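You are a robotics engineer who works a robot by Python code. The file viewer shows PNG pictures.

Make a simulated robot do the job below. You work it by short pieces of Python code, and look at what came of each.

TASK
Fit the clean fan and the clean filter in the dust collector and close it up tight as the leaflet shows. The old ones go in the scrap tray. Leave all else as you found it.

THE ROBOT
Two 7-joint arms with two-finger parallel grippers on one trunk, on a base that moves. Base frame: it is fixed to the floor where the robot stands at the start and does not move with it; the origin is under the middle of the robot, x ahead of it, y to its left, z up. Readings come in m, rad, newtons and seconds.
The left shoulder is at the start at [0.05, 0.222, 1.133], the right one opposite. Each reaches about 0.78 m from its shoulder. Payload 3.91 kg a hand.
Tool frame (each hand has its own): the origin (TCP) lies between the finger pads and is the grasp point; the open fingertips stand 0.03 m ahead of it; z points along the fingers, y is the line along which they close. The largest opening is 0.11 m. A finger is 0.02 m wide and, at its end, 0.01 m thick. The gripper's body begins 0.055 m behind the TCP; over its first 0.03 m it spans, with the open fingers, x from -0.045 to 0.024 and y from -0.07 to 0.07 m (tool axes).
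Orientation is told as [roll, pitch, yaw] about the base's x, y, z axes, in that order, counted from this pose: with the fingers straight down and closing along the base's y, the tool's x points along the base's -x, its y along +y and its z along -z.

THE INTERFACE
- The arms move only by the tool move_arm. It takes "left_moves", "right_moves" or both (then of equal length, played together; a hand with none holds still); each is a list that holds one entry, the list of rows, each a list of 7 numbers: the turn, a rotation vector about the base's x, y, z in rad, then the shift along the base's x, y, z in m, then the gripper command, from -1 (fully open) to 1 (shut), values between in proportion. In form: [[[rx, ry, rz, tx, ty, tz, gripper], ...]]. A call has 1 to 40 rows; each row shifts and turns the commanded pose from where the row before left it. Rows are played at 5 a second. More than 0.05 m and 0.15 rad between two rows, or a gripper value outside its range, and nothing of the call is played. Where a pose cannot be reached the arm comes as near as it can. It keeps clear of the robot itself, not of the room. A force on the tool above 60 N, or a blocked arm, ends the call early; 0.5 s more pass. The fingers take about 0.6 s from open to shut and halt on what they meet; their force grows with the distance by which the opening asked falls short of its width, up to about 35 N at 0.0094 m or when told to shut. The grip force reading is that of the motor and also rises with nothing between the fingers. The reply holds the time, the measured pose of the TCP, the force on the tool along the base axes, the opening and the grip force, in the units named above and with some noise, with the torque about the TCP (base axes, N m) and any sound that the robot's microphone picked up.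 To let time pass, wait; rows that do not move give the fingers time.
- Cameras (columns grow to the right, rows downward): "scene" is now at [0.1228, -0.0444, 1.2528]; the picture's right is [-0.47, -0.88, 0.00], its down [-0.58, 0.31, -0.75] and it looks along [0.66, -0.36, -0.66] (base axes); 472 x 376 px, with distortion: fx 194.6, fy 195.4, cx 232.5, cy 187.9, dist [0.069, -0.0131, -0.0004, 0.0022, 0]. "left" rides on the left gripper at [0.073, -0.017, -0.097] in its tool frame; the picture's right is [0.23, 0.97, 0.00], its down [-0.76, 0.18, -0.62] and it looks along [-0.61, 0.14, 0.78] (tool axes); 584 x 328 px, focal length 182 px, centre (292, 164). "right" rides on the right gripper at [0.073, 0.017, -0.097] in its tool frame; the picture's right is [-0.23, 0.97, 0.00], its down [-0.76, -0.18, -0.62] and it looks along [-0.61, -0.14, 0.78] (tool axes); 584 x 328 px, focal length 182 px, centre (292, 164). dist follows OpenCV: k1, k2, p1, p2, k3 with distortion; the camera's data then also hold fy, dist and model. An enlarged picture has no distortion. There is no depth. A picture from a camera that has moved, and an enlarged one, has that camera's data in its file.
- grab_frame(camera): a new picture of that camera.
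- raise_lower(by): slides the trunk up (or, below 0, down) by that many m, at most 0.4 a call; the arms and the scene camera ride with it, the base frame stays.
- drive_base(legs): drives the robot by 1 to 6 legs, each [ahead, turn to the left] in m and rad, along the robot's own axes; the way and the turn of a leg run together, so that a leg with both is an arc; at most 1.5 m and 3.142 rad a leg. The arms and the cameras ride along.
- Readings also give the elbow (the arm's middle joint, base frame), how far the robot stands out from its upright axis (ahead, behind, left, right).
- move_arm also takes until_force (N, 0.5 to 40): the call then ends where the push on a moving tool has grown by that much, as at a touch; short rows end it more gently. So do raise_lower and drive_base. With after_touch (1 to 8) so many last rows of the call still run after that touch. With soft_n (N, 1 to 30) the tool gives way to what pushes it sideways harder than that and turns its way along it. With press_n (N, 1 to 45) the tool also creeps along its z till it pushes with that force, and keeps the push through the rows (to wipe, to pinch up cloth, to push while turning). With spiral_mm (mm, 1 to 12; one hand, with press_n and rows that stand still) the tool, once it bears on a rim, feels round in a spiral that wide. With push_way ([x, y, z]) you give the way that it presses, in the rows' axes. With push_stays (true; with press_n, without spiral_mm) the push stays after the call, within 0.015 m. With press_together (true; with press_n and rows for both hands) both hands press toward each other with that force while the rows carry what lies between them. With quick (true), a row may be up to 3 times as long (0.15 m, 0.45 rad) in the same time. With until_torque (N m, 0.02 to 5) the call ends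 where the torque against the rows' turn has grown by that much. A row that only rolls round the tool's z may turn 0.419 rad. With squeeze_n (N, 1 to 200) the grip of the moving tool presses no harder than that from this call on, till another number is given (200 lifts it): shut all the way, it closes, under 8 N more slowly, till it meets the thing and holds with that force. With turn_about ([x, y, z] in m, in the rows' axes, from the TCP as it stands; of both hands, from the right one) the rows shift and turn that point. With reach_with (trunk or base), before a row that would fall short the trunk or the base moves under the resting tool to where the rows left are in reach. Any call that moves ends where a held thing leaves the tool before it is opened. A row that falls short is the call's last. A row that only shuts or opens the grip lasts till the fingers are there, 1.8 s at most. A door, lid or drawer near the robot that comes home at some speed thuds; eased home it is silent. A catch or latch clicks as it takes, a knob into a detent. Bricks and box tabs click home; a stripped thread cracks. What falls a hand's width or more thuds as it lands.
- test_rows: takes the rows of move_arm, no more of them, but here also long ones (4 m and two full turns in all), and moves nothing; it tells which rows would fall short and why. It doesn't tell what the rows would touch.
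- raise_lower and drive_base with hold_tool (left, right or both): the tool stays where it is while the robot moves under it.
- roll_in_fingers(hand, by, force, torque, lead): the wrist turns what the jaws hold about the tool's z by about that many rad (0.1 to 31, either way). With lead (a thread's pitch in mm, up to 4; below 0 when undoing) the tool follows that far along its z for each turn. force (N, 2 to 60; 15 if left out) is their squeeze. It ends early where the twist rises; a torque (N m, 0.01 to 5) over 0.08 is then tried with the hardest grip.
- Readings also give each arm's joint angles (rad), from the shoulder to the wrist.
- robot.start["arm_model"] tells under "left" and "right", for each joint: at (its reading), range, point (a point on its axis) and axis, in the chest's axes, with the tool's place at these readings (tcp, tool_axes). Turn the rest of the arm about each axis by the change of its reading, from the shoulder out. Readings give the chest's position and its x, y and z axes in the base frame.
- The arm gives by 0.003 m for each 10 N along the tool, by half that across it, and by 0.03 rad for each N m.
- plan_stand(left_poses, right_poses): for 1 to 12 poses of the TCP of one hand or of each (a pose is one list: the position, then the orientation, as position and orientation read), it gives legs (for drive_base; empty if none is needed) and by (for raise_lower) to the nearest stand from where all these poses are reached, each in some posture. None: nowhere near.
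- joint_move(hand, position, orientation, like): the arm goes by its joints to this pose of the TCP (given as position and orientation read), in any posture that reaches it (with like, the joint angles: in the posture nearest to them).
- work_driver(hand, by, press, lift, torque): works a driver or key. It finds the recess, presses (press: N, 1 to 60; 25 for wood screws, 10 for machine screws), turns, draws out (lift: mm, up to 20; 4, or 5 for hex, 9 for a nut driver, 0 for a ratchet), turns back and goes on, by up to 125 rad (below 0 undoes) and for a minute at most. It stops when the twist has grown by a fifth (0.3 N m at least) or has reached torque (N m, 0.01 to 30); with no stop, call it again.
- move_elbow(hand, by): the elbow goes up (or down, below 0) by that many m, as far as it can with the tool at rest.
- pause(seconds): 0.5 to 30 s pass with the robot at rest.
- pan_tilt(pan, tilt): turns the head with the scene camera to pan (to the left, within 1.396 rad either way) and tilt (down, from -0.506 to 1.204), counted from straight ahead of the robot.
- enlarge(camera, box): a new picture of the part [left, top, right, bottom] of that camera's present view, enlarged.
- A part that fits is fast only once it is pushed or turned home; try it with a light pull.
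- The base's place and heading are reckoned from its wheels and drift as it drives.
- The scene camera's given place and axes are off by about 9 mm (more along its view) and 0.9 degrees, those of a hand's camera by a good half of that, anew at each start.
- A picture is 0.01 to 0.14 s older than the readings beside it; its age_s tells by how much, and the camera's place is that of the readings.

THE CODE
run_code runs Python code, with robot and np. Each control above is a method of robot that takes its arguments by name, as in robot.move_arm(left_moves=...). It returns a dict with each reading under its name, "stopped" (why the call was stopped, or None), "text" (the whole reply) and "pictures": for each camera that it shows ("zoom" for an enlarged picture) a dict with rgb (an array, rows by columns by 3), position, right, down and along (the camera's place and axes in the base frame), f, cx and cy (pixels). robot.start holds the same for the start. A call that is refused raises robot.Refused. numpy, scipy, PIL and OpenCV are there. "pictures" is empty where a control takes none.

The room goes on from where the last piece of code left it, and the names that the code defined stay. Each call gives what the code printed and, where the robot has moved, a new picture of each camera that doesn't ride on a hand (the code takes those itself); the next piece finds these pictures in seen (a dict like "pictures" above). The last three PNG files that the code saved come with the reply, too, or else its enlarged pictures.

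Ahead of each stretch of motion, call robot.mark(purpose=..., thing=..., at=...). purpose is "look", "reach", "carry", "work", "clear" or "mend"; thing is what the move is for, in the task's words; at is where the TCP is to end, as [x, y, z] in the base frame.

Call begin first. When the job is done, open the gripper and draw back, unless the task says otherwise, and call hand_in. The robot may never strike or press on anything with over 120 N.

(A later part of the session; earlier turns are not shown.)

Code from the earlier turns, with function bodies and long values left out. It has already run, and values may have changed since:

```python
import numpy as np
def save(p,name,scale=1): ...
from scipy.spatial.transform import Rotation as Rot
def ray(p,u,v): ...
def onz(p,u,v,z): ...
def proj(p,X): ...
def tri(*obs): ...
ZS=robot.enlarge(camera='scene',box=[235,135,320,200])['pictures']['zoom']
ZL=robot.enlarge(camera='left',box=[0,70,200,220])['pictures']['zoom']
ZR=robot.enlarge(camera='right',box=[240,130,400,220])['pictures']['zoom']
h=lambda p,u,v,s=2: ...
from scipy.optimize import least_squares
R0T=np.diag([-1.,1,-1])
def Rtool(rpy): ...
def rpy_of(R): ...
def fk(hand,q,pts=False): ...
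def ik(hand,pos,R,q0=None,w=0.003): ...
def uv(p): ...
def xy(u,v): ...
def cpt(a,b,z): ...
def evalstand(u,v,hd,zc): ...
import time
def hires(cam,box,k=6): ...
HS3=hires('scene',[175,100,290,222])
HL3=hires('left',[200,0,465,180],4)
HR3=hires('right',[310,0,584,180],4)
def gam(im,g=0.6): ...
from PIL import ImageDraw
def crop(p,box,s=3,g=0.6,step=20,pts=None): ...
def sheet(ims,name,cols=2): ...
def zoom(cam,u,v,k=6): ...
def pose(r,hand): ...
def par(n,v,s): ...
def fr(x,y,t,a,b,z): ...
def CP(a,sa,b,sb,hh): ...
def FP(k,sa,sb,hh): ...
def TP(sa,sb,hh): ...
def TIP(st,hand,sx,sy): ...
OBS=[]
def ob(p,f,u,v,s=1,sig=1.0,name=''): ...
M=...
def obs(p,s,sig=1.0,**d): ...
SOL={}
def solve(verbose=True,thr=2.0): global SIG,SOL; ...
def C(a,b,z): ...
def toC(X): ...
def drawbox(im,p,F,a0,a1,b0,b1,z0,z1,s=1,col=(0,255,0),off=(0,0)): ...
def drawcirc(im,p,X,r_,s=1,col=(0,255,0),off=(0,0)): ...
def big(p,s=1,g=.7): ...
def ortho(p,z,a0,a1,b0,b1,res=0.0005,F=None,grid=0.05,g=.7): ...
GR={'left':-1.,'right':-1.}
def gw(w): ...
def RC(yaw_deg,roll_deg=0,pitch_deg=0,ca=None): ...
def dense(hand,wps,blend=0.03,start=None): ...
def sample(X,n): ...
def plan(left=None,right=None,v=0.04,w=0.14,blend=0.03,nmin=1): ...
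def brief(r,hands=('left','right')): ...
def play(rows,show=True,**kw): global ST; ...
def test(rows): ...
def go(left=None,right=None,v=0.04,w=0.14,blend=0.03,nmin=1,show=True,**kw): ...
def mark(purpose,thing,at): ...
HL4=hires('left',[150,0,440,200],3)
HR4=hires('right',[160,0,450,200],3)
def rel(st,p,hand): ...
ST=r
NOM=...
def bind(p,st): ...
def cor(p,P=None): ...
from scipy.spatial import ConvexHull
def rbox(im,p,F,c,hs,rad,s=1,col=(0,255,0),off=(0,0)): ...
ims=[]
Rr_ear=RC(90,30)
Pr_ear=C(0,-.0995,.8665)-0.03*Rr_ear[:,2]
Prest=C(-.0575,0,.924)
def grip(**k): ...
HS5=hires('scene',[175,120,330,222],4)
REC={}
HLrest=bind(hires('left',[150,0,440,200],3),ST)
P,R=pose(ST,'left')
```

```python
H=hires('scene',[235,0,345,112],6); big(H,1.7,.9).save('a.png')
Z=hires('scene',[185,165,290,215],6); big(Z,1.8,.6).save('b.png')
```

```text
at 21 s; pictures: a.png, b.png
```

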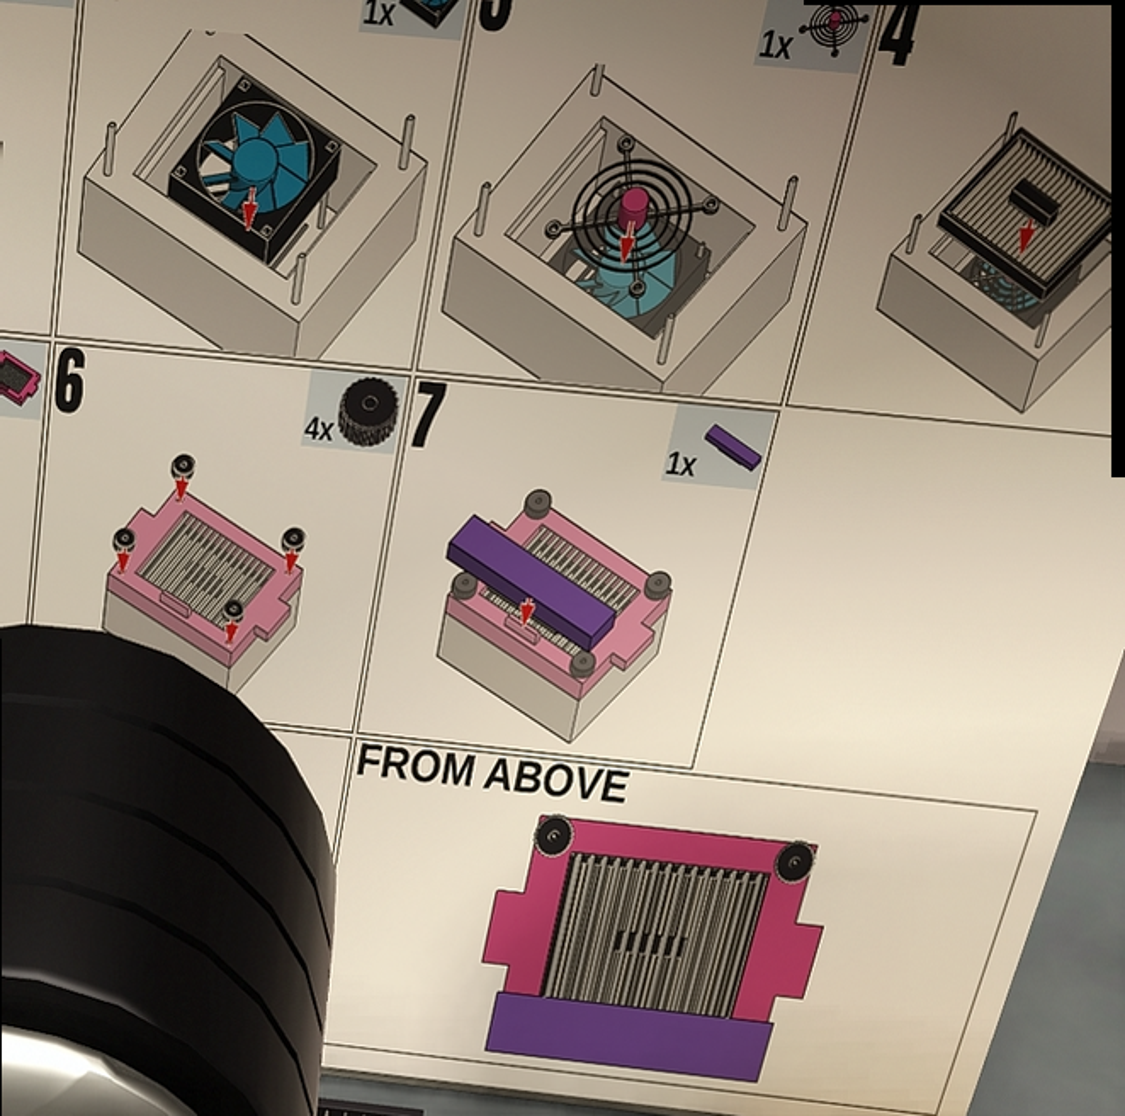

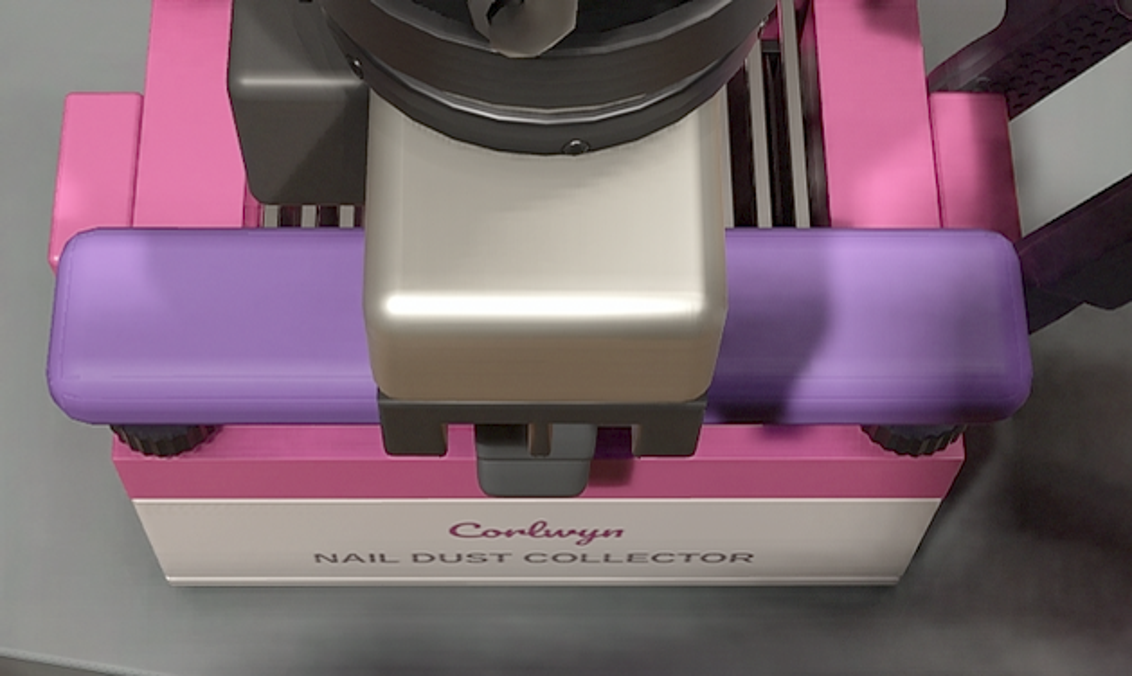

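```python
Rv=RC(90,0,0.4)
mark('carry','wrist rest',C(.123,-.04,.872))
rows=plan(left=[(C(-.056,.004,.962),RC(90)),(C(.03,.014,.964),None),(C(.12,.005,.96),None),(C(.123,-.04,.92),None),(C(.123,-.04,.872),None)],v=0.03,blend=0.02); test(rows)
play(rows)
HS6=hires('scene',[175,120,300,222],6); big(HS6,1.6,.6).save('a.png')
big(bind(hires('left',[100,0,500,220],3),ST),1,.6).save('b.png')
```

```text
12 rows: every row is in reach
t=23.8 stopped: None
  left C [ 0.1229 -0.0374  0.8703] yaw/roll/pitch [90.1  0.1  0.1] w 0.037 gf 26.7 F [-0.3, 0.5, -1.4] T [-0.01, -0.02, -0.03] q [ 1.35 -0.19 -1.76  0.96 -1.67  1.32 -0.55]
  > left joints allow a turn about the tool's z of: [2.443, -3.491]
at 24 s; pictures: scene, a.png, b.png
```

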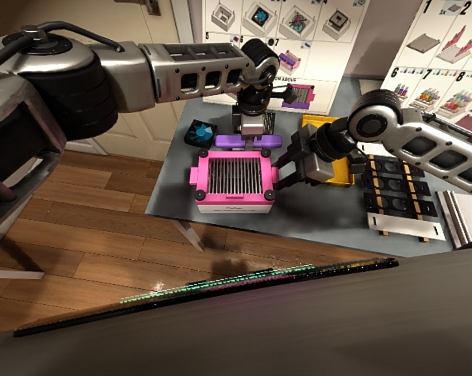

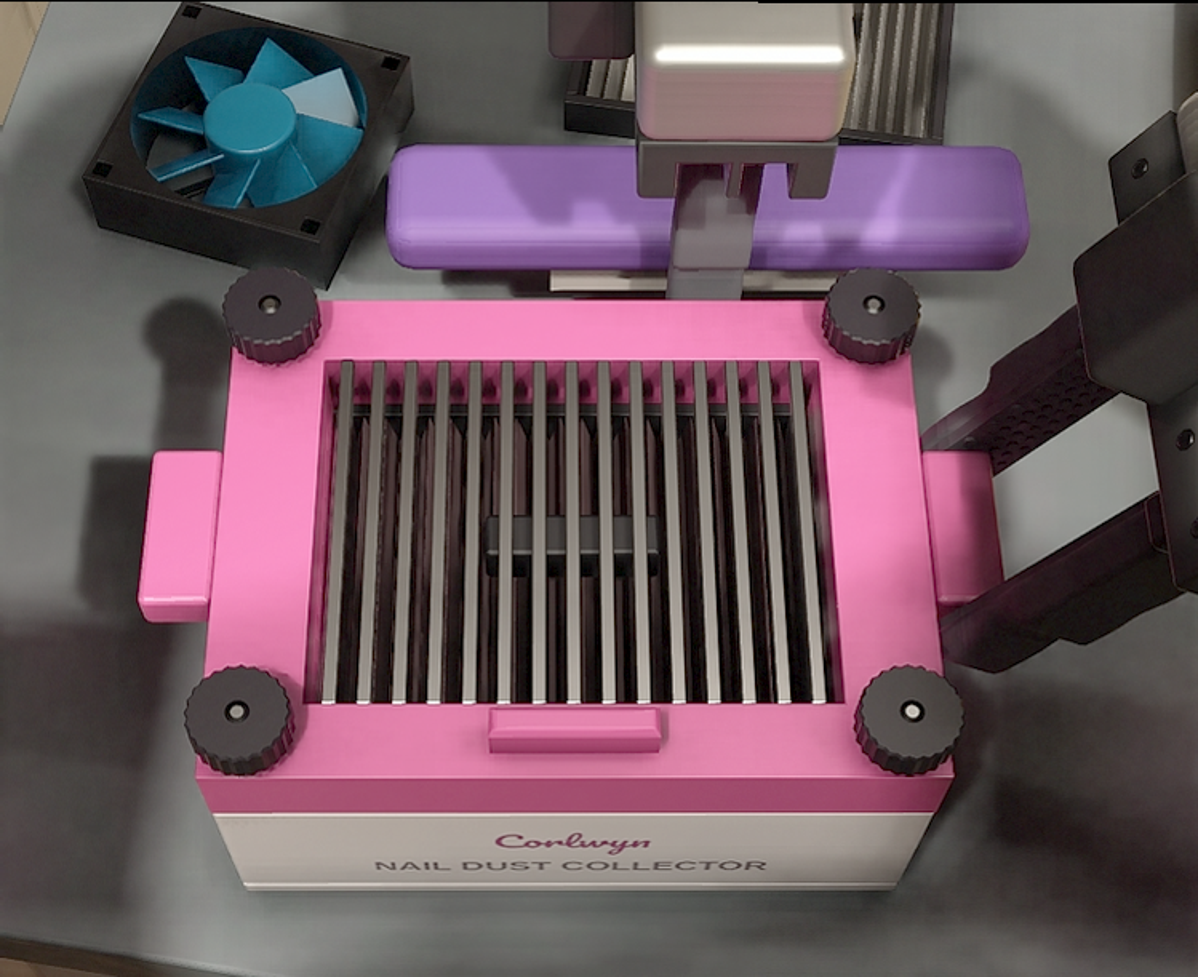

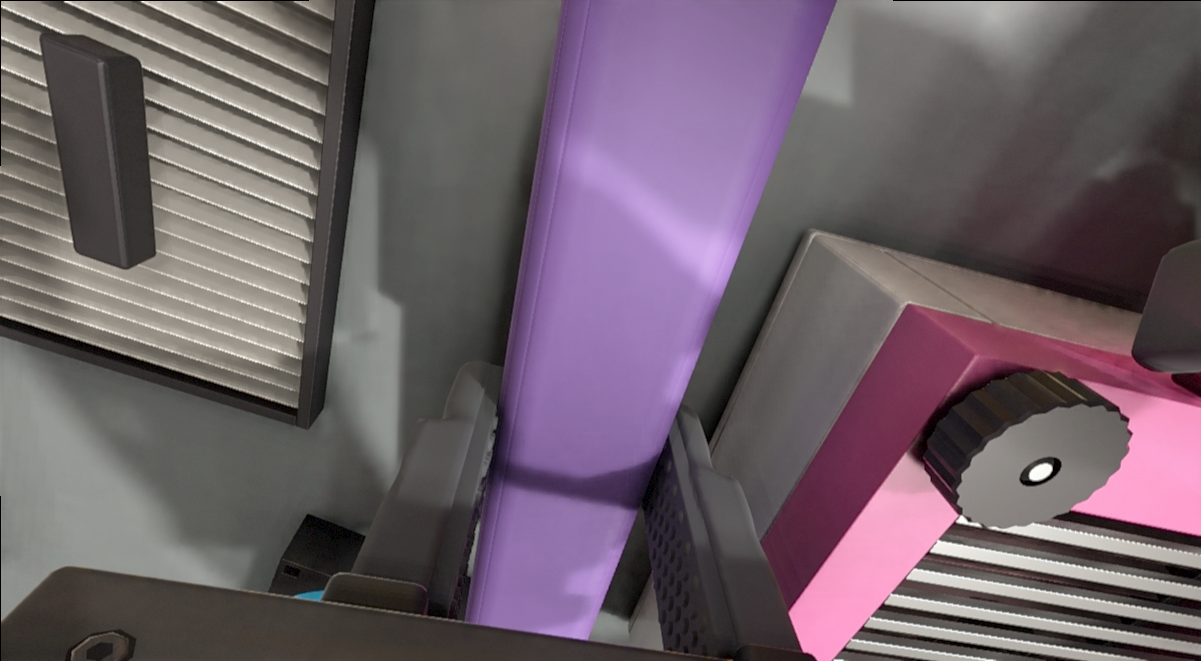

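```python
P,R=pose(ST,'left')
mark('carry','wrist rest',[P[0],P[1],.8447])
go(left=[([P[0],P[1],.841],R)],v=0.005,until_force=3)
REC['rest_down']=ST
print(robot.move_arm.__doc__)
```

```text
t=25.8 stopped: None
  left C [ 0.1222 -0.0381  0.8418] yaw/roll/pitch [90.1  0.1  0.1] w 0.037 gf 26.4 F [-0.5, 0.7, 1.8] T [0.02, -0.04, 0.03] q [ 1.29 -0.22 -1.79  0.88 -1.69  1.28 -0.58]
  > left joints allow a turn about the tool's z of: [2.269, -3.665]
None
at 26 s; pictures: scene
```

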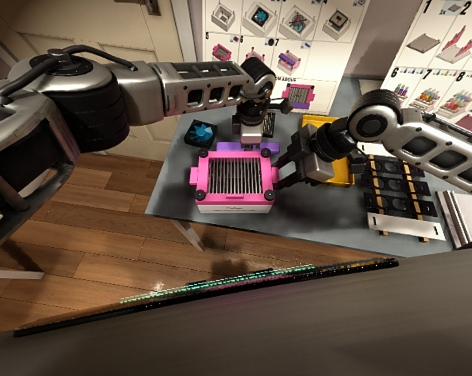

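```python
ST=robot.pause(seconds=0.5); brief(ST); REC['rest_down']=ST
HLrest2=bind(hires('left',[150,0,440,200],3),ST)
sheet([big(HLrest,.7),big(HLrest2,.7)],'a.png')
HS6['cam']='scene'
obs(HS6,1.6,nBL=(270,303),nBR=(873,303),nFL=(236,711),nFR=(912,711)) if False else None
M['nFL']=CP('na',-1,'nb',1,'hn'); M['nFR']=CP('na',-1,'nb',-1,'hn')
im=big(HS6,1.6,.6); s=1.6; p=HS6
drawbox(im,p,C,-.068,.068,-.088,.088,.8,.8815,s,(255,255,0))
for sa in(1,-1):
    for sb in(1,-1): drawcirc(im,p,C(sa*SOL['na'],sb*SOL['nb'],.8946),.012,s,(255,0,0)); drawcirc(im,p,C(sa*SOL['na'],sb*SOL['nb'],.8946),.0025,s,(255,0,0))
im.save('b.png')
```

```text
t=26.3 stopped: None
  left C [ 0.122  -0.0382  0.8418] yaw/roll/pitch [90.1  0.1  0.1] w 0.037 gf 26.6 F [0.9, -0.4, 0.9] T [-0.01, -0.01, 0.01] q [ 1.29 -0.22 -1.79  0.89 -1.69  1.28 -0.58]
  right C [ 0.0012 -0.114   0.8928] yaw/roll/pitch [89.8 30.1  0.1] w 0.0434 gf 28.2 F [-1.6, 0.0, 0.2] T [-0.05, 0.04, 0.08] q [ 0.26  0.96 -0.62  2.22  1.2  -1.25 -0.56]
  > left_mean force: [0.47, 0.01, 1.26]
  > right_mean force: [-1.96, -0.09, -0.14]
at 26 s; pictures: scene, a.png, b.png
```

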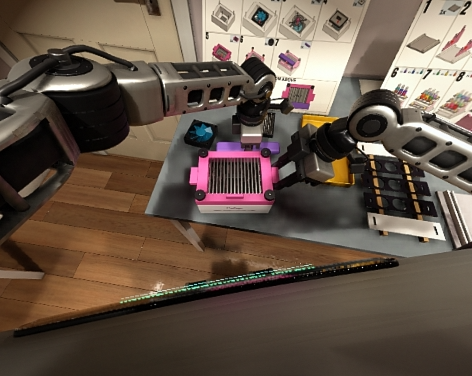

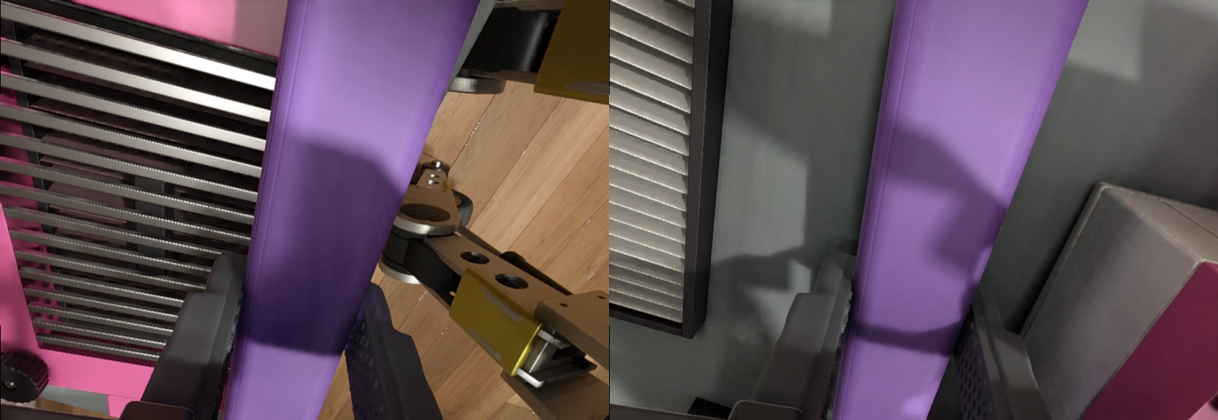

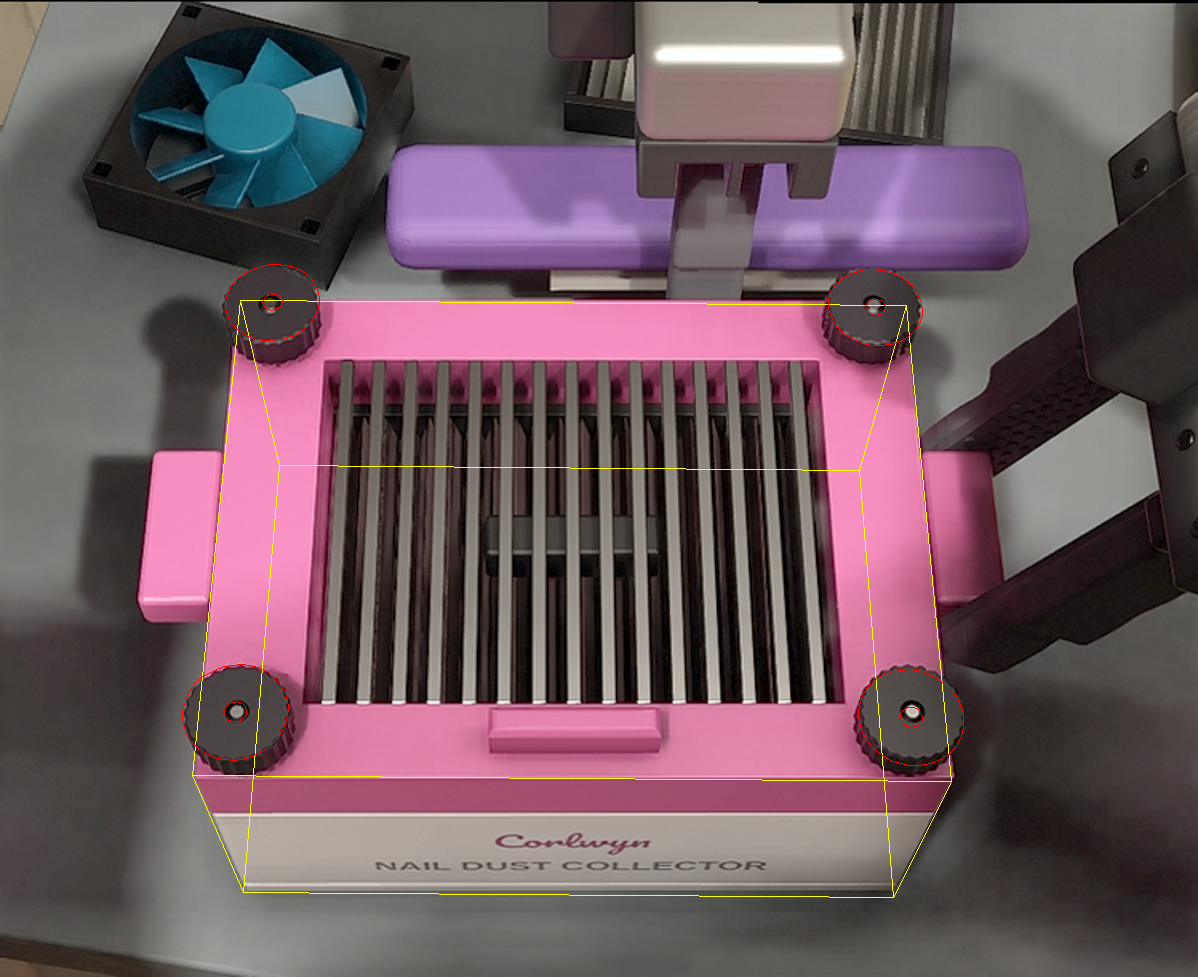

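```python
CAL=dict(SOL)   # frozen calibration + first collector pose
def fitpose(obsl,keys=('cx','cy','ca'),extra=None,apply=False):
    P0=dict(SOL); P0.update(extra or {})
    def f(x):
        P=dict(P0); P.update(zip(keys,x))
        return np.concatenate([proj(cor(p),(M[k] if isinstance(k,str) else k)(P))[0]-np.array(uv_)/s for p,s,d in obsl for k,uv_ in (d.items() if isinstance(d,dict) else d)])
    so=least_squares(f,[P0[k] for k in keys],x_scale=.001); out=dict(zip(keys,so.x)); print({k:(round(v,4),round(v-P0[k],4)) for k,v in out.items()},'res',so.fun.round(1))
    if apply: SOL.update(out)
    return out
fitpose([(HS6,1.6,dict(nBL=(270,303),nBR=(873,303),nFL=(236,711),nFR=(912,711),wBL=(324,360),wBR=(820,360),lFL=(195,776),lFR=(954,776),sFL=(213,813),sFR=(937,813),bFL=(246,891),bFR=(893,891)))],apply=True)
def NUT(k,z): return C(SOL['na']*(1 if k[0]=='B' else -1),SOL['nb']*(1 if k[1]=='L' else -1),z)
P,R=pose(ST,'left')
mark('clear','wrist rest',P+[0,0,.07])
grip(left=gw(.054),show=False)
mark('reach','back left nut',NUT('BL',.937))
go(left=[(P+[0,0,.085],R),(NUT('BL',.95)+[.01,-.02,0],RC(125),gw(.042)),(NUT('BL',.937),RC(135),gw(.042))],v=.035,blend=.02)
def nutview(hand,k,name,z=.8946):
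    p=robot.grab_frame(camera=hand)['pictures'][hand]; p['cam']=hand; bind(p,ST); u,v=proj(cor(p),NUT(k,z))[0]
    Z=bind(zoom(hand,u,v,5),ST); im=big(Z,2,.6); drawcirc(im,Z,NUT(k,z),.012,2,(255,0,0)); drawcirc(im,Z,NUT(k,z),.0025,2,(255,0,0)); drawbox(im,Z,C,-.068,.068,-.088,.088,.8587,.8815,2,(255,255,0)); im.save(name); return Z
Z=nutview('left','BL','a.png')
HL7=bind(hires('left',[60,0,520,220],2.5),ST); im=big(HL7,1,.6); p=HL7
drawbox(im,p,C,-.068,.068,-.088,.088,.8005,.8815,1,(255,255,0)); drawbox(im,p,lambda a,b,z:fr(SOL['fx'],SOL['fyy'],SOL['fth'],a,b,z),-.04,.04,-.04,.04,.8005,.8243,1); im.save('b.png')
```

```text
{'cx': (np.float64(0.5558), np.float64(0.0008)), 'cy': (np.float64(-0.4455), np.float64(-0.0001)), 'ca': (np.float64(-0.1287), np.float64(0.0087))} res [ 0.4 -0.8  0.1 -0.3  1.   0.3  0.5  0.3  1.  -1.3 -1.7 -0.9  0.8  0.3 -0.6  0.2 -0.7  0.1 -1.5 -0.1 -0.1  1.2  0.9  1. ]
t=29.5 stopped: None
  left C [0.0578 0.076  0.9374] yaw/roll/pitch [134.6   0.    0. ] w 0.0423 gf 0.0 F [-0.1, 0.3, 0.6] T [-0.02, 0.02, 0.0] q [ 1.5   0.32 -1.73  1.69 -1.66  1.4   0.44]
  > left joints allow a turn about the tool's z of: [3.316, -2.618]
at 30 s; pictures: scene, a.png, b.png
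```

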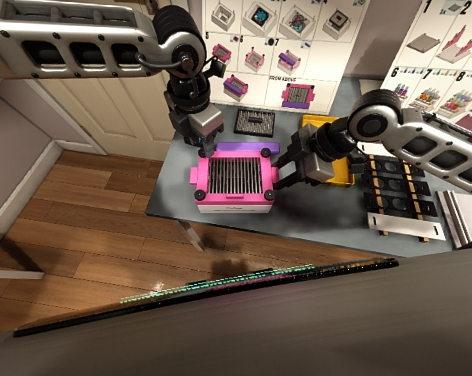

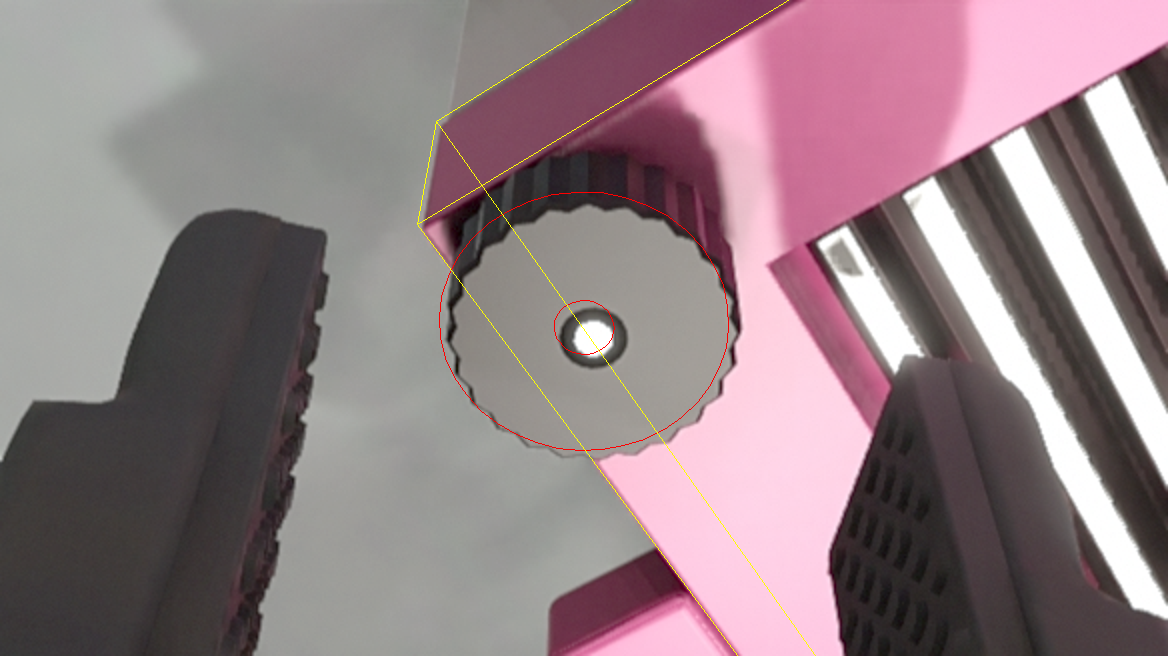

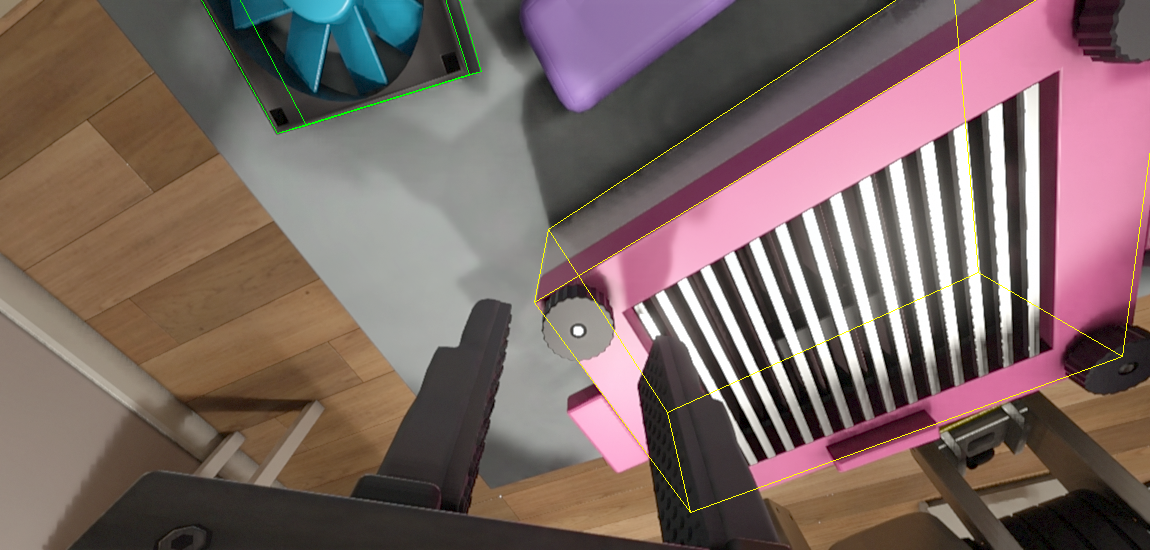

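```python
X=onz(cor(Z),594/2,338/2,.8946); print(toC(X))
NP={'BL':X}
tgt=np.r_[X[:2],.914]
mark('reach','back left nut',tgt)
go(left=[(tgt,RC(135),gw(.034))],v=.012)
mark('work','back left nut',tgt)
ST=robot.roll_in_fingers(hand='left',by=-12.5,force=20,torque=0.6,lead=-0.7); brief(ST)
Z=nutview('left','BL','a.png')
```

```text
[0.0564 0.0769 0.8946]
t=30.4 stopped: None
  left C [0.0577 0.0772 0.9139] yaw/roll/pitch [135.2  -0.    0. ] w 0.034 gf 0.0 F [-0.3, -0.6, 0.8] T [0.03, 0.02, -0.03] q [ 1.46  0.31 -1.76  1.67 -1.7   1.36  0.45]
  > left joints allow a turn about the tool's z of: [3.316, -2.618]
t=86.6 stopped: None
  left C [0.0579 0.0747 0.9145] yaw/roll/pitch [131.4  -0.7  -0.2] w 0.0369 gf 0.0 F [0.3, 0.0, -0.4] T [0.02, 0.01, 0.02] q [ 1.34  0.33 -1.61  1.68 -1.8   1.47  0.36]
  right C [-0.0005 -0.1141  0.8928] yaw/roll/pitch [89.3 30.1 -0.2] w 0.0434 gf 28.0 F [-0.2, -0.5, -0.8] T [-0.03, -0.01, 0.1] q [ 0.26  0.97 -0.61  2.22  1.21 -1.25 -0.56]
  > left_mean force: [0.3, 0.07, 0.18]
  > right_mean force: [0.14, -0.28, -0.25]
  > fingers rolled: -12.497
  > strokes: 6
at 87 s; pictures: scene, a.png
```

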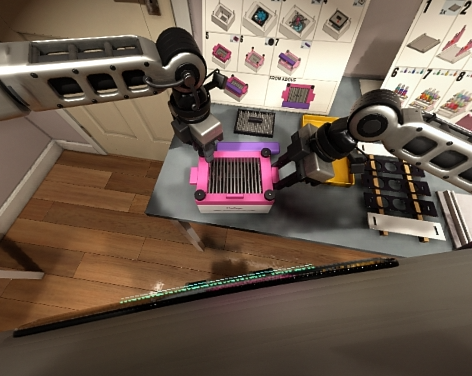

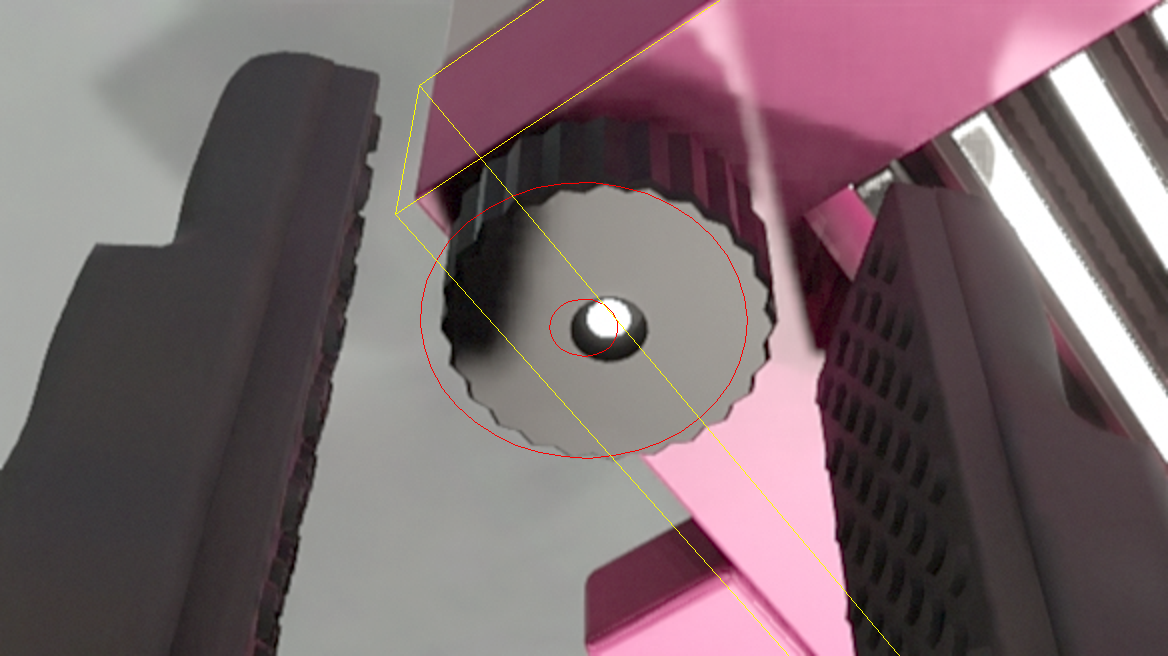

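```python
def intool(X,hand,st=None):
    P,R=pose(st or ST,hand); return R.T@(np.array(X)-P)
for z in(.8946,.896,.8975): X=onz(cor(Z),609/2,329/2,z); print(toC(X),intool(X,'left'))
X=onz(cor(Z),608/2,318/2,.8946); print('stud',toC(X),intool(X,'left'))
HS7=hires('scene',[175,120,300,222],6); p=HS7; s=1.6; im=big(p,s,.6)
drawbox(im,p,C,-.068,.068,-.088,.088,.8,.8815,s,(255,255,0))
for k in('BL','BR','FL','FR'): drawcirc(im,p,NUT(k,.8946),.012,s,(255,0,0)); drawcirc(im,p,NUT(k,.8946),.0025,s,(255,0,0))
im.save('b.png')
```

```text
[0.0565 0.0756 0.8946] [-0.0019  0.0004  0.0199]
[0.0572 0.0751 0.896 ] [-0.001   0.0002  0.0185]
[0.058  0.0745 0.8975] [-0.     -0.0001  0.017 ]
stud [0.0573 0.0751 0.8946] [-0.001   0.0001  0.0199]
at 87 s; pictures: b.png
```

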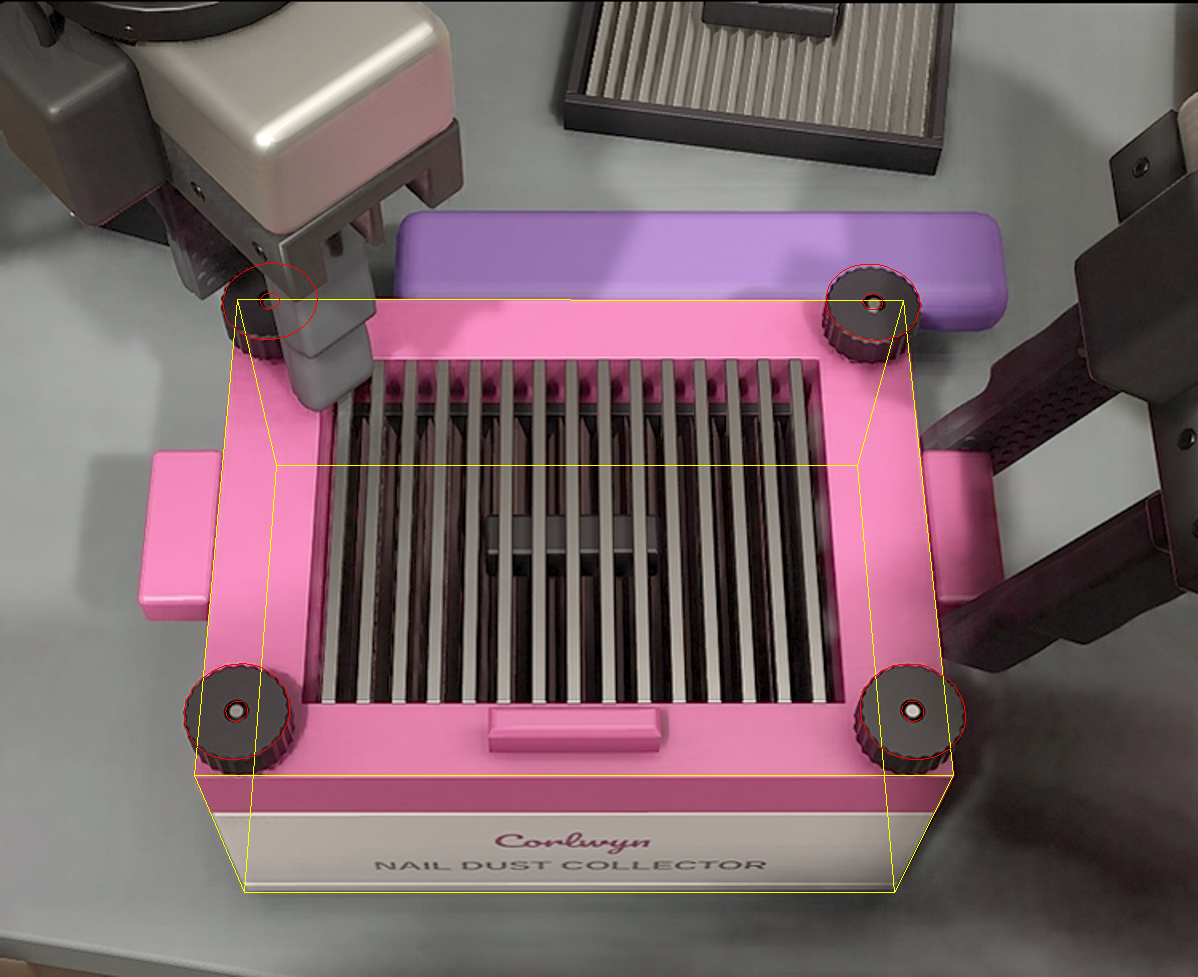

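```python
def relp(p):
    t,R=p['tool']; Rc=Rot.from_matrix(np.array([p['right'],p['down'],p['along']]).T).as_matrix(); Rt=Rc@NOM[p['cam']][1].T; tt=np.array(p['position'])-Rt@NOM[p['cam']][0]
    return (tt-t)*1000, np.degrees(Rot.from_matrix(Rt@R.T).as_rotvec())
for n,p in dict(ZL=ZL,HL3=HL3,HL4=HL4,HLrest=HLrest,HLrest2=HLrest2,HL7=HL7,Z=Z,ZR=ZR,HR3=HR3,HR4=HR4).items(): print(n,*[a.round(2) for a in relp(p)])
for U_ in(True,False):
    USE_TCP=U_; print(U_,toC(onz(cor(HL7),578,330.5,.8946)),toC(onz(cor(Z),608/2,318/2,.8946)))
USE_TCP=True
```

```text
ZL [-0.7  -0.83  0.28] [ 0.17  0.05 -0.  ]
HL3 [-1.96 -2.77  1.07] [-0.04 -0.05 -0.02]
HL4 [-1.42  0.58  1.43] [ 0.13 -0.09  0.08]
HLrest [-0.7  -1.52 -1.98] [-0.08 -0.06  0.17]
HLrest2 [-0.39 -1.62 -0.05] [-0.03 -0.01  0.05]
HL7 [-0.8  -0.79  0.2 ] [-0.09  0.    0.14]
Z [-0.89  0.48 -0.1 ] [-0.05  0.04  0.15]
ZR [ 0.67  0.14 -0.12] [0.04 0.01 0.14]
HR3 [-0.25  0.58  1.  ] [-0.04  0.01 -0.08]
HR4 [ 1.16  0.21 -0.  ] [ 0.11  0.06 -0.21]
True [0.0566 0.077  0.8946] [0.0573 0.0751 0.8946]
False [0.0558 0.0761 0.8946] [0.0564 0.0754 0.8946]
at 87 s; pictures: none, as the robot has not moved
```

```python
USE_TCP=False
def toolof(p):
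    Rc=Rot.from_matrix(np.array([p['right'],p['down'],p['along']]).T).as_matrix(); Rt=Rc@NOM[p['cam']][1].T
    return np.array(p['position'])-Rt@NOM[p['cam']][0],Rt
def TIPp(p,w,sx,sy):
    t,R=toolof(p); return lambda P: t+R@np.array([sx*P['fa'],sy*(w/2+P['fy']),P['fz']])
tipspec={'tipleft0a':(HL3,.11,1,-1),'tipleft0b':(HL3,.11,-1,-1),'tipleft1a':(HL3,.11,1,1),'tipleft1b':(HL3,.11,-1,1),'tipright0a':(HR3,.11,1,-1),'tipright0b':(HR3,.11,-1,-1),'tipright1a':(HR3,.11,1,1),'tipright1b':(HR3,.11,-1,1),
 'st0':(HL3,.11,1,1),'st1':(HL3,.11,1,-1),'st2':(HL3,.11,-1,-1),'rtipS':(HR4,.0584,1,-1),'ltA':(HL4,.06,1,-1),'ltB':(HL4,.06,1,1),'ltC':(HL4,.06,-1,1),'rtA':(HR4,.0584,1,-1),'rtB':(HR4,.0584,1,1)}
OBS=[(p,TIPp(*tipspec[n]) if n in tipspec else f,u,v,s,n) for p,f,u,v,s,n in OBS]
for n in('cx','cy','ca'): par(n+'2',SOL[n],.1)
def M2(k): return lambda P: M[k]({**P,'cx':P['cx2'],'cy':P['cy2'],'ca':P['ca2']})
def obs2(p,s,sig=1.0,**d):
    for k,(u,v) in d.items(): ob(p,M2(k),u,v,s,sig,p['cam']+':2'+k)
obs2(HS6,1.6,nBL=(270,303),nBR=(873,303),nFL=(236,711),nFR=(912,711),wBL=(324,360),wBR=(820,360),lFL=(195,776),lFR=(954,776),sFL=(213,813),sFR=(937,813),bFL=(246,891),bFR=(893,891))
M['wFL']=CP('wa',-1,'wb',1,'hl'); M['wFR']=CP('wa',-1,'wb',-1,'hl')
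obs2(HS6,1.6,wFL=(303,703),wFR=(845,703))
obs2(HL7,1,.7,nBL=(578,330.5),wBL=(624,313),wBR=(1060,71),wFR=(1052,351),nFR=(1128,368),lBL=(536,302))
obs(HL7,1,.7,fpFL=(279,116),fpFR=(450,63))
SOL.update({k:CAL[k] for k in('cx','cy','ca')})
solve(thr=2.3)
CAL=dict(SOL); SOL.update(cx=SOL['cx2'],cy=SOL['cy2'],ca=SOL['ca2'])
def snap(hand):
    p=robot.grab_frame(camera=hand)['pictures'][hand]; p['cam']=hand; return p
def tp(hand): return toolof(snap(hand))
def ypr(R): return Rot.from_matrix(Rot.from_euler('z',-SOL['ca']).as_matrix()@R@R0T.T).as_euler('zxy',degrees=True)
X=onz(cor(Z),608/2,318/2,SOL['zt']+SOL['hn']); t,R=tp('left'); print(toC(X),R.T@(X-t),toC(t),ypr(R))
```

```text
rms 1.2289970647624517
   tipleft0b [-0.9  4.7]
   tipleft1b [-0.4 -2.3]
   scene:ftFR [-4.7 -0.3]
   left:nBR [1.2 5.4]
   left:wBR [-0.4  3.1]
   left:fpFR [2.1 0.9]
   left:fpFL [ 2.3 -1.3]
   left:fpBL [3.3 1.4]
   right:hub [-1.   3.8]
   right:tbFR [-1.2 -2. ]
   right:bBR [-2.9 -1.7]
   right:sBR [-1.7 -2. ]
   left:lFL [-1.8  1.7]
   right:bFR [ 0.7 -2.3]
   left:tbFL [-3.1  0.2]
   right:bFR [ 1.9 -2. ]
   rtipS [-2.3 -1.2]
   left:2wFR [ 0.7 -5.9]
   left:2lBL [2.8 1. ]
scene_t0=-0.0062(0.7) scene_r0=-0.0113(1.1) scene_t1=0.0028(0.6) scene_r1=0.0058(1.3) scene_t2=0.0050(0.7) scene_r2=0.0070(1.1) left_t0=0.0016(0.2) left_r0=-0.0035(1.1) left_t1=-0.0024(0.3) left_r1=-0.0057(0.9) left_t2=0.0059(0.4) left_r2=0.0040(0.7) right_t0=-0.0035(0.2) right_r0=-0.0088(1.4) right_t1=-0.0014(0.4) right_r1=-0.0024(0.8) right_t2=0.0020(0.4) right_r2=-0.0001(0.6) dx=-0.0136(1.0) dy=-0.0060(1.1) dth=0.0086(2.0) fa=0.0095(0.1) fy=0.0012(0.1) fz=0.0303(0.4) cx=0.5546(0.1) cy=-0.4473(0.1) ca=-0.1379(1.3) zt=0.8022(0.5) A=0.0674(0.1) B=0.0873(0.1) hs=0.0578(0.3) hl=0.0808(0.3) na=0.0568(0.1) nb=0.0770(0.1) hn=0.0940(0.3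) wa=0.0485(0.1) wb=0.0640(0.1) ea=0.0218(0.5) eb=0.1060(0.7) he=0.0787(1.3) fx=0.7497(0.3) fyy=-0.3717(0.3) fth=-0.4622(2.1) fs=0.0395(0.1) fh=0.0237(0.2) fp=0.0348(0.1) hubh=0.0227(0.4) tx=0.7793(0.4) ty=-0.5459(0.3) tth=-0.2918(2.4) ta=0.0473(0.2) tb=0.0617(0.2) thh=0.0121(0.3) cx2=0.5548(0.2) cy2=-0.4473(0.1) ca2=-0.1352(1.4)
[0.0578 0.0766 0.8962] [ 0.0007 -0.0001  0.0182] [0.0572 0.0773 0.9144] [131.9412  -0.7609  -0.2188]
at 87 s; pictures: none, as the robot has not moved
```

```python
LAM=0.5
def toolof(p,lam=None):
    lam=LAM if lam is None else lam
    Rc=Rot.from_matrix(np.array([p['right'],p['down'],p['along']]).T).as_matrix(); Rt=Rc@NOM[p['cam']][1].T; tc=np.array(p['position'])-Rt@NOM[p['cam']][0]
    if 'tool' not in p: return tc,Rt
    t,R=p['tool']; return t+lam*(tc-t),Rot.from_rotvec(lam*Rot.from_matrix(Rt@R.T).as_rotvec()).as_matrix()@R
def cor(p,P=None):
    P=P or SOL; c=p['cam']
    if c in NOM:
        if p.get('_lam')!=LAM: p['_t']=toolof(p); p['_lam']=LAM
        t,R=p['_t']; pos=t+R@NOM[c][0]; Rc=R@NOM[c][1]
    else:
        Rc=Rot.from_matrix(np.array([p['right'],p['down'],p['along']]).T).as_matrix(); pos=np.array(p['position'])
    pos=pos+Rc@np.array([P[f'{c}_t{i}'] for i in range(3)])
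    Rc=Rc@Rot.from_rotvec([P[f'{c}_r{i}'] for i in range(3)]).as_matrix()
    if p.get('epoch')==0:
        Rz=Rot.from_euler('z',P['dth']).as_matrix(); pos=Rz@pos+[P['dx'],P['dy'],0]; Rc=Rz@Rc
    q=dict(p); q.update(position=pos,right=Rc[:,0],down=Rc[:,1],along=Rc[:,2]); return q
RES={}
for LAM in(0,0.5,1):
    OBS=[(p,TIPp(*tipspec[n]) if n in tipspec else f,u,v,s,n) for p,f,u,v,s,n in OBS]
    SOL=dict(CAL); print('lam',LAM); solve(verbose=False,thr=3); RES[LAM]=dict(SOL); print({k:round(SOL[k],4) for k in('cx','cy','ca','cx2','cy2','ca2','zt','A','B','hl','na','nb','fs','fp')})
```

```text
lam 0
rms 1.0300129896171921
   scene:ftFR [-4.3 -0.7]
   right:sFR [-2.5  1.9]
{'cx': np.float64(0.5551), 'cy': np.float64(-0.4459), 'ca': np.float64(-0.1368), 'cx2': np.float64(0.5555), 'cy2': np.float64(-0.4462), 'ca2': np.float64(-0.1279), 'zt': np.float64(0.8009), 'A': np.float64(0.0681), 'B': np.float64(0.0878), 'hl': np.float64(0.0814), 'na': np.float64(0.0573), 'nb': np.float64(0.0772), 'fs': np.float64(0.0398), 'fp': np.float64(0.0351)}
lam 0.5
rms 0.9267195273457656
   tipleft0b [-1.1  3. ]
   scene:ftFR [-4.5 -0.5]
   left:fpBL [2.5 1.9]
   right:hub [-1.   3.3]
   right:bBR [-2.8 -1.7]
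   left:2wFR [ 0.9 -3.4]
{'cx': np.float64(0.5548), 'cy': np.float64(-0.4466), 'ca': np.float64(-0.1377), 'cx2': np.float64(0.5551), 'cy2': np.float64(-0.4467), 'ca2': np.float64(-0.1316), 'zt': np.float64(0.8016), 'A': np.float64(0.0678), 'B': np.float64(0.0875), 'hl': np.float64(0.0811), 'na': np.float64(0.057), 'nb': np.float64(0.0771), 'fs': np.float64(0.0397), 'fp': np.float64(0.0349)}
lam 1
rms 1.2289970156175496
   tipleft0b [-0.9  4.7]
   scene:ftFR [-4.7 -0.3]
   left:nBR [1.2 5.4]
   left:wBR [-0.4  3.1]
   left:fpBL [3.3 1.4]
   right:hub [-1.   3.8]
   right:bBR [-2.9 -1.7]
   left:tbFL [-3.1  0.2]
   left:2wFR [ 0.7 -5.9]
{'cx': np.float64(0.5546), 'cy': np.float64(-0.4473), 'ca': np.float64(-0.1379), 'cx2': np.float64(0.5548), 'cy2': np.float64(-0.4473), 'ca2': np.float64(-0.1352), 'zt': np.float64(0.8022), 'A': np.float64(0.0674), 'B': np.float64(0.0873), 'hl': np.float64(0.0808), 'na': np.float64(0.0568), 'nb': np.float64(0.077), 'fs': np.float64(0.0395), 'fp': np.float64(0.0348)}
at 87 s; pictures: none, as the robot has not moved
```

```python
LAM=0.5; OBS=[(p,TIPp(*tipspec[n]) if n in tipspec else f,u,v,s,n) for p,f,u,v,s,n in OBS]
CAL=dict(RES[0.5]); SOL=dict(CAL); SOL.update(cx=SOL['cx2'],cy=SOL['cy2'],ca=SOL['ca2'])
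def snap(hand):
    p=robot.grab_frame(camera=hand)['pictures'][hand]; p['cam']=hand; return bind(p,ST)
def tp(hand): return toolof(snap(hand))
ZN=SOL['zt']+SOL['hn']; ZL_=SOL['zt']+SOL['hl']; print(ZN,ZL_)
def nutview(hand,k,name,z=None):
    z=z or ZN
    p=snap(hand); u,v=proj(cor(p),NUT(k,z))[0]
    Z=bind(zoom(hand,u,v,5),ST); im=big(Z,2,.6); drawcirc(im,Z,NUT(k,z),.012,2,(255,0,0)); drawcirc(im,Z,NUT(k,z),.0025,2,(255,0,0)); drawbox(im,Z,C,-.068,.068,-.088,.088,ZL_-.023,ZL_,2,(255,255,0)); im.save(name); return Z
t0=time.time()
mark('work','back left nut',NUT('BL',.918))
ST=robot.roll_in_fingers(hand='left',by=-31,force=15,torque=0.6,lead=-0.8); brief(ST); print(time.time()-t0)
Z=nutview('left','BL','a.png')
```

```text
0.8956741244081841 0.8826751881859417
t=119.4 stopped: it has come off its thread and is still held
  left C [0.058  0.0772 0.9229] yaw/roll/pitch [-78.   -0.3  -0.6] w 0.0232 gf 12.9 F [-0.1, -0.4, -0.6] T [-0.04, -0.02, -0.03] q [ 1.12  0.3  -1.32  1.69 -2.    1.71  2.92]
  right C [ 0.0002 -0.1128  0.8928] yaw/roll/pitch [89.4 30.1 -0.3] w 0.0434 gf 27.9 F [-0.4, 0.6, 0.4] T [0.02, 0.03, 0.12] q [ 0.25  0.97 -0.61  2.22  1.21 -1.25 -0.56]
  > fingers rolled: -8.901
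  > strokes: 4
94.02627778053284
at 119 s; pictures: scene, a.png
```

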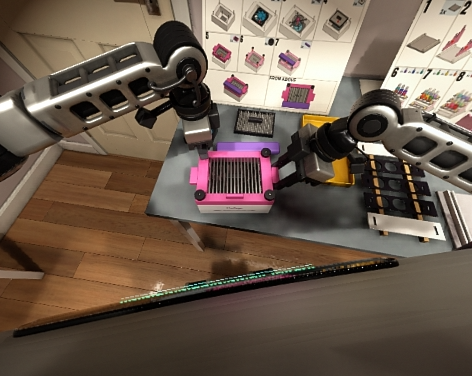

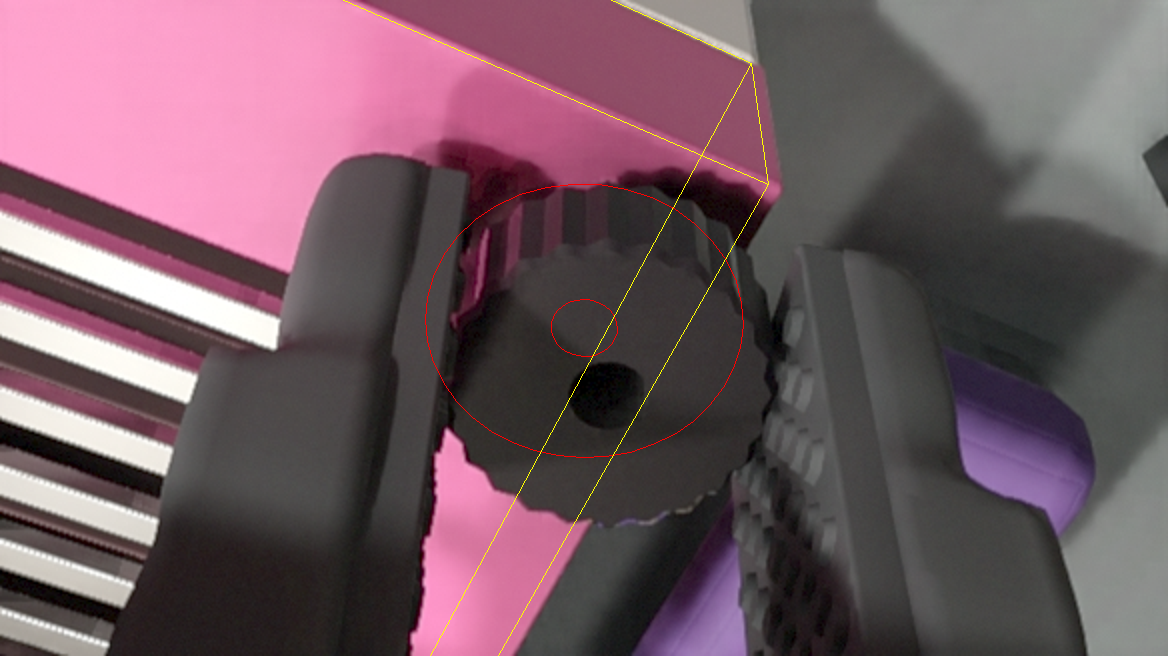

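```python
def pose(r,hand): return np.array(r[hand+'_position']),Rtool(r[hand+'_orientation'])
SPOT={'BL':(0.005,.168),'FL':(-.04,.172)}
P,R=pose(ST,'left'); GR['left']=1.
a,b=SPOT['BL']
mark('carry','back left nut',C(a,b,.833))
go(left=[(P+[0,0,.025],R),(C(a+.01,b-.01,.94),RC(230)),(C(a,b,.89),RC(200)),(C(a,b,.842),RC(200))],v=.035,blend=.015,squeeze_n=15)
def touch(hand,dz,f=3,v=.004,**kw):
    P,R=pose(ST,hand); return go(**{hand:[(P+[0,0,-dz],R)]},v=v,until_force=f,**kw)
touch('left',.013,2.5)
p=snap('left'); Z=bind(zoom('left',288,130,4),ST); big(Z,2,.6).save('a.png')
HS8=hires('scene',[150,120,300,222],6); big(HS8,1.3,.6).save('b.png')
```

```text
t=122.6 stopped: None
  left C [0.0046 0.1688 0.8425] yaw/roll/pitch [-159.9    0.1    0.1] w 0.0232 gf 12.5 F [0.6, 0.7, -0.3] T [0.04, 0.0, -0.02] q [ 1.03  0.64 -1.51  1.88 -2.06  1.46  1.45]
  > left joints allow a turn about the tool's z of: [4.538, -2.094]
t=124.2 stopped: stopped in row 5 (left hand): the force on the tool changed by as much as was asked; the commanded pose now lies on the row's line, as far along as the tool got
  left C [0.0035 0.168  0.8307] yaw/roll/pitch [-159.9    0.     0.1] w 0.0232 gf 12.9 F [0.4, 0.2, -0.8] T [-0.02, 0.01, -0.03] q [ 1.02  0.63 -1.52  1.86 -2.08  1.44  1.44]
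  > left joints allow a turn about the tool's z of: [4.538, -2.094]
  > stopped in row 5 (left hand): the force on the tool changed by as much as was asked; the commanded pose now lies on the row's line, as far along as the tool got
at 124 s; pictures: scene, a.png, b.png
```

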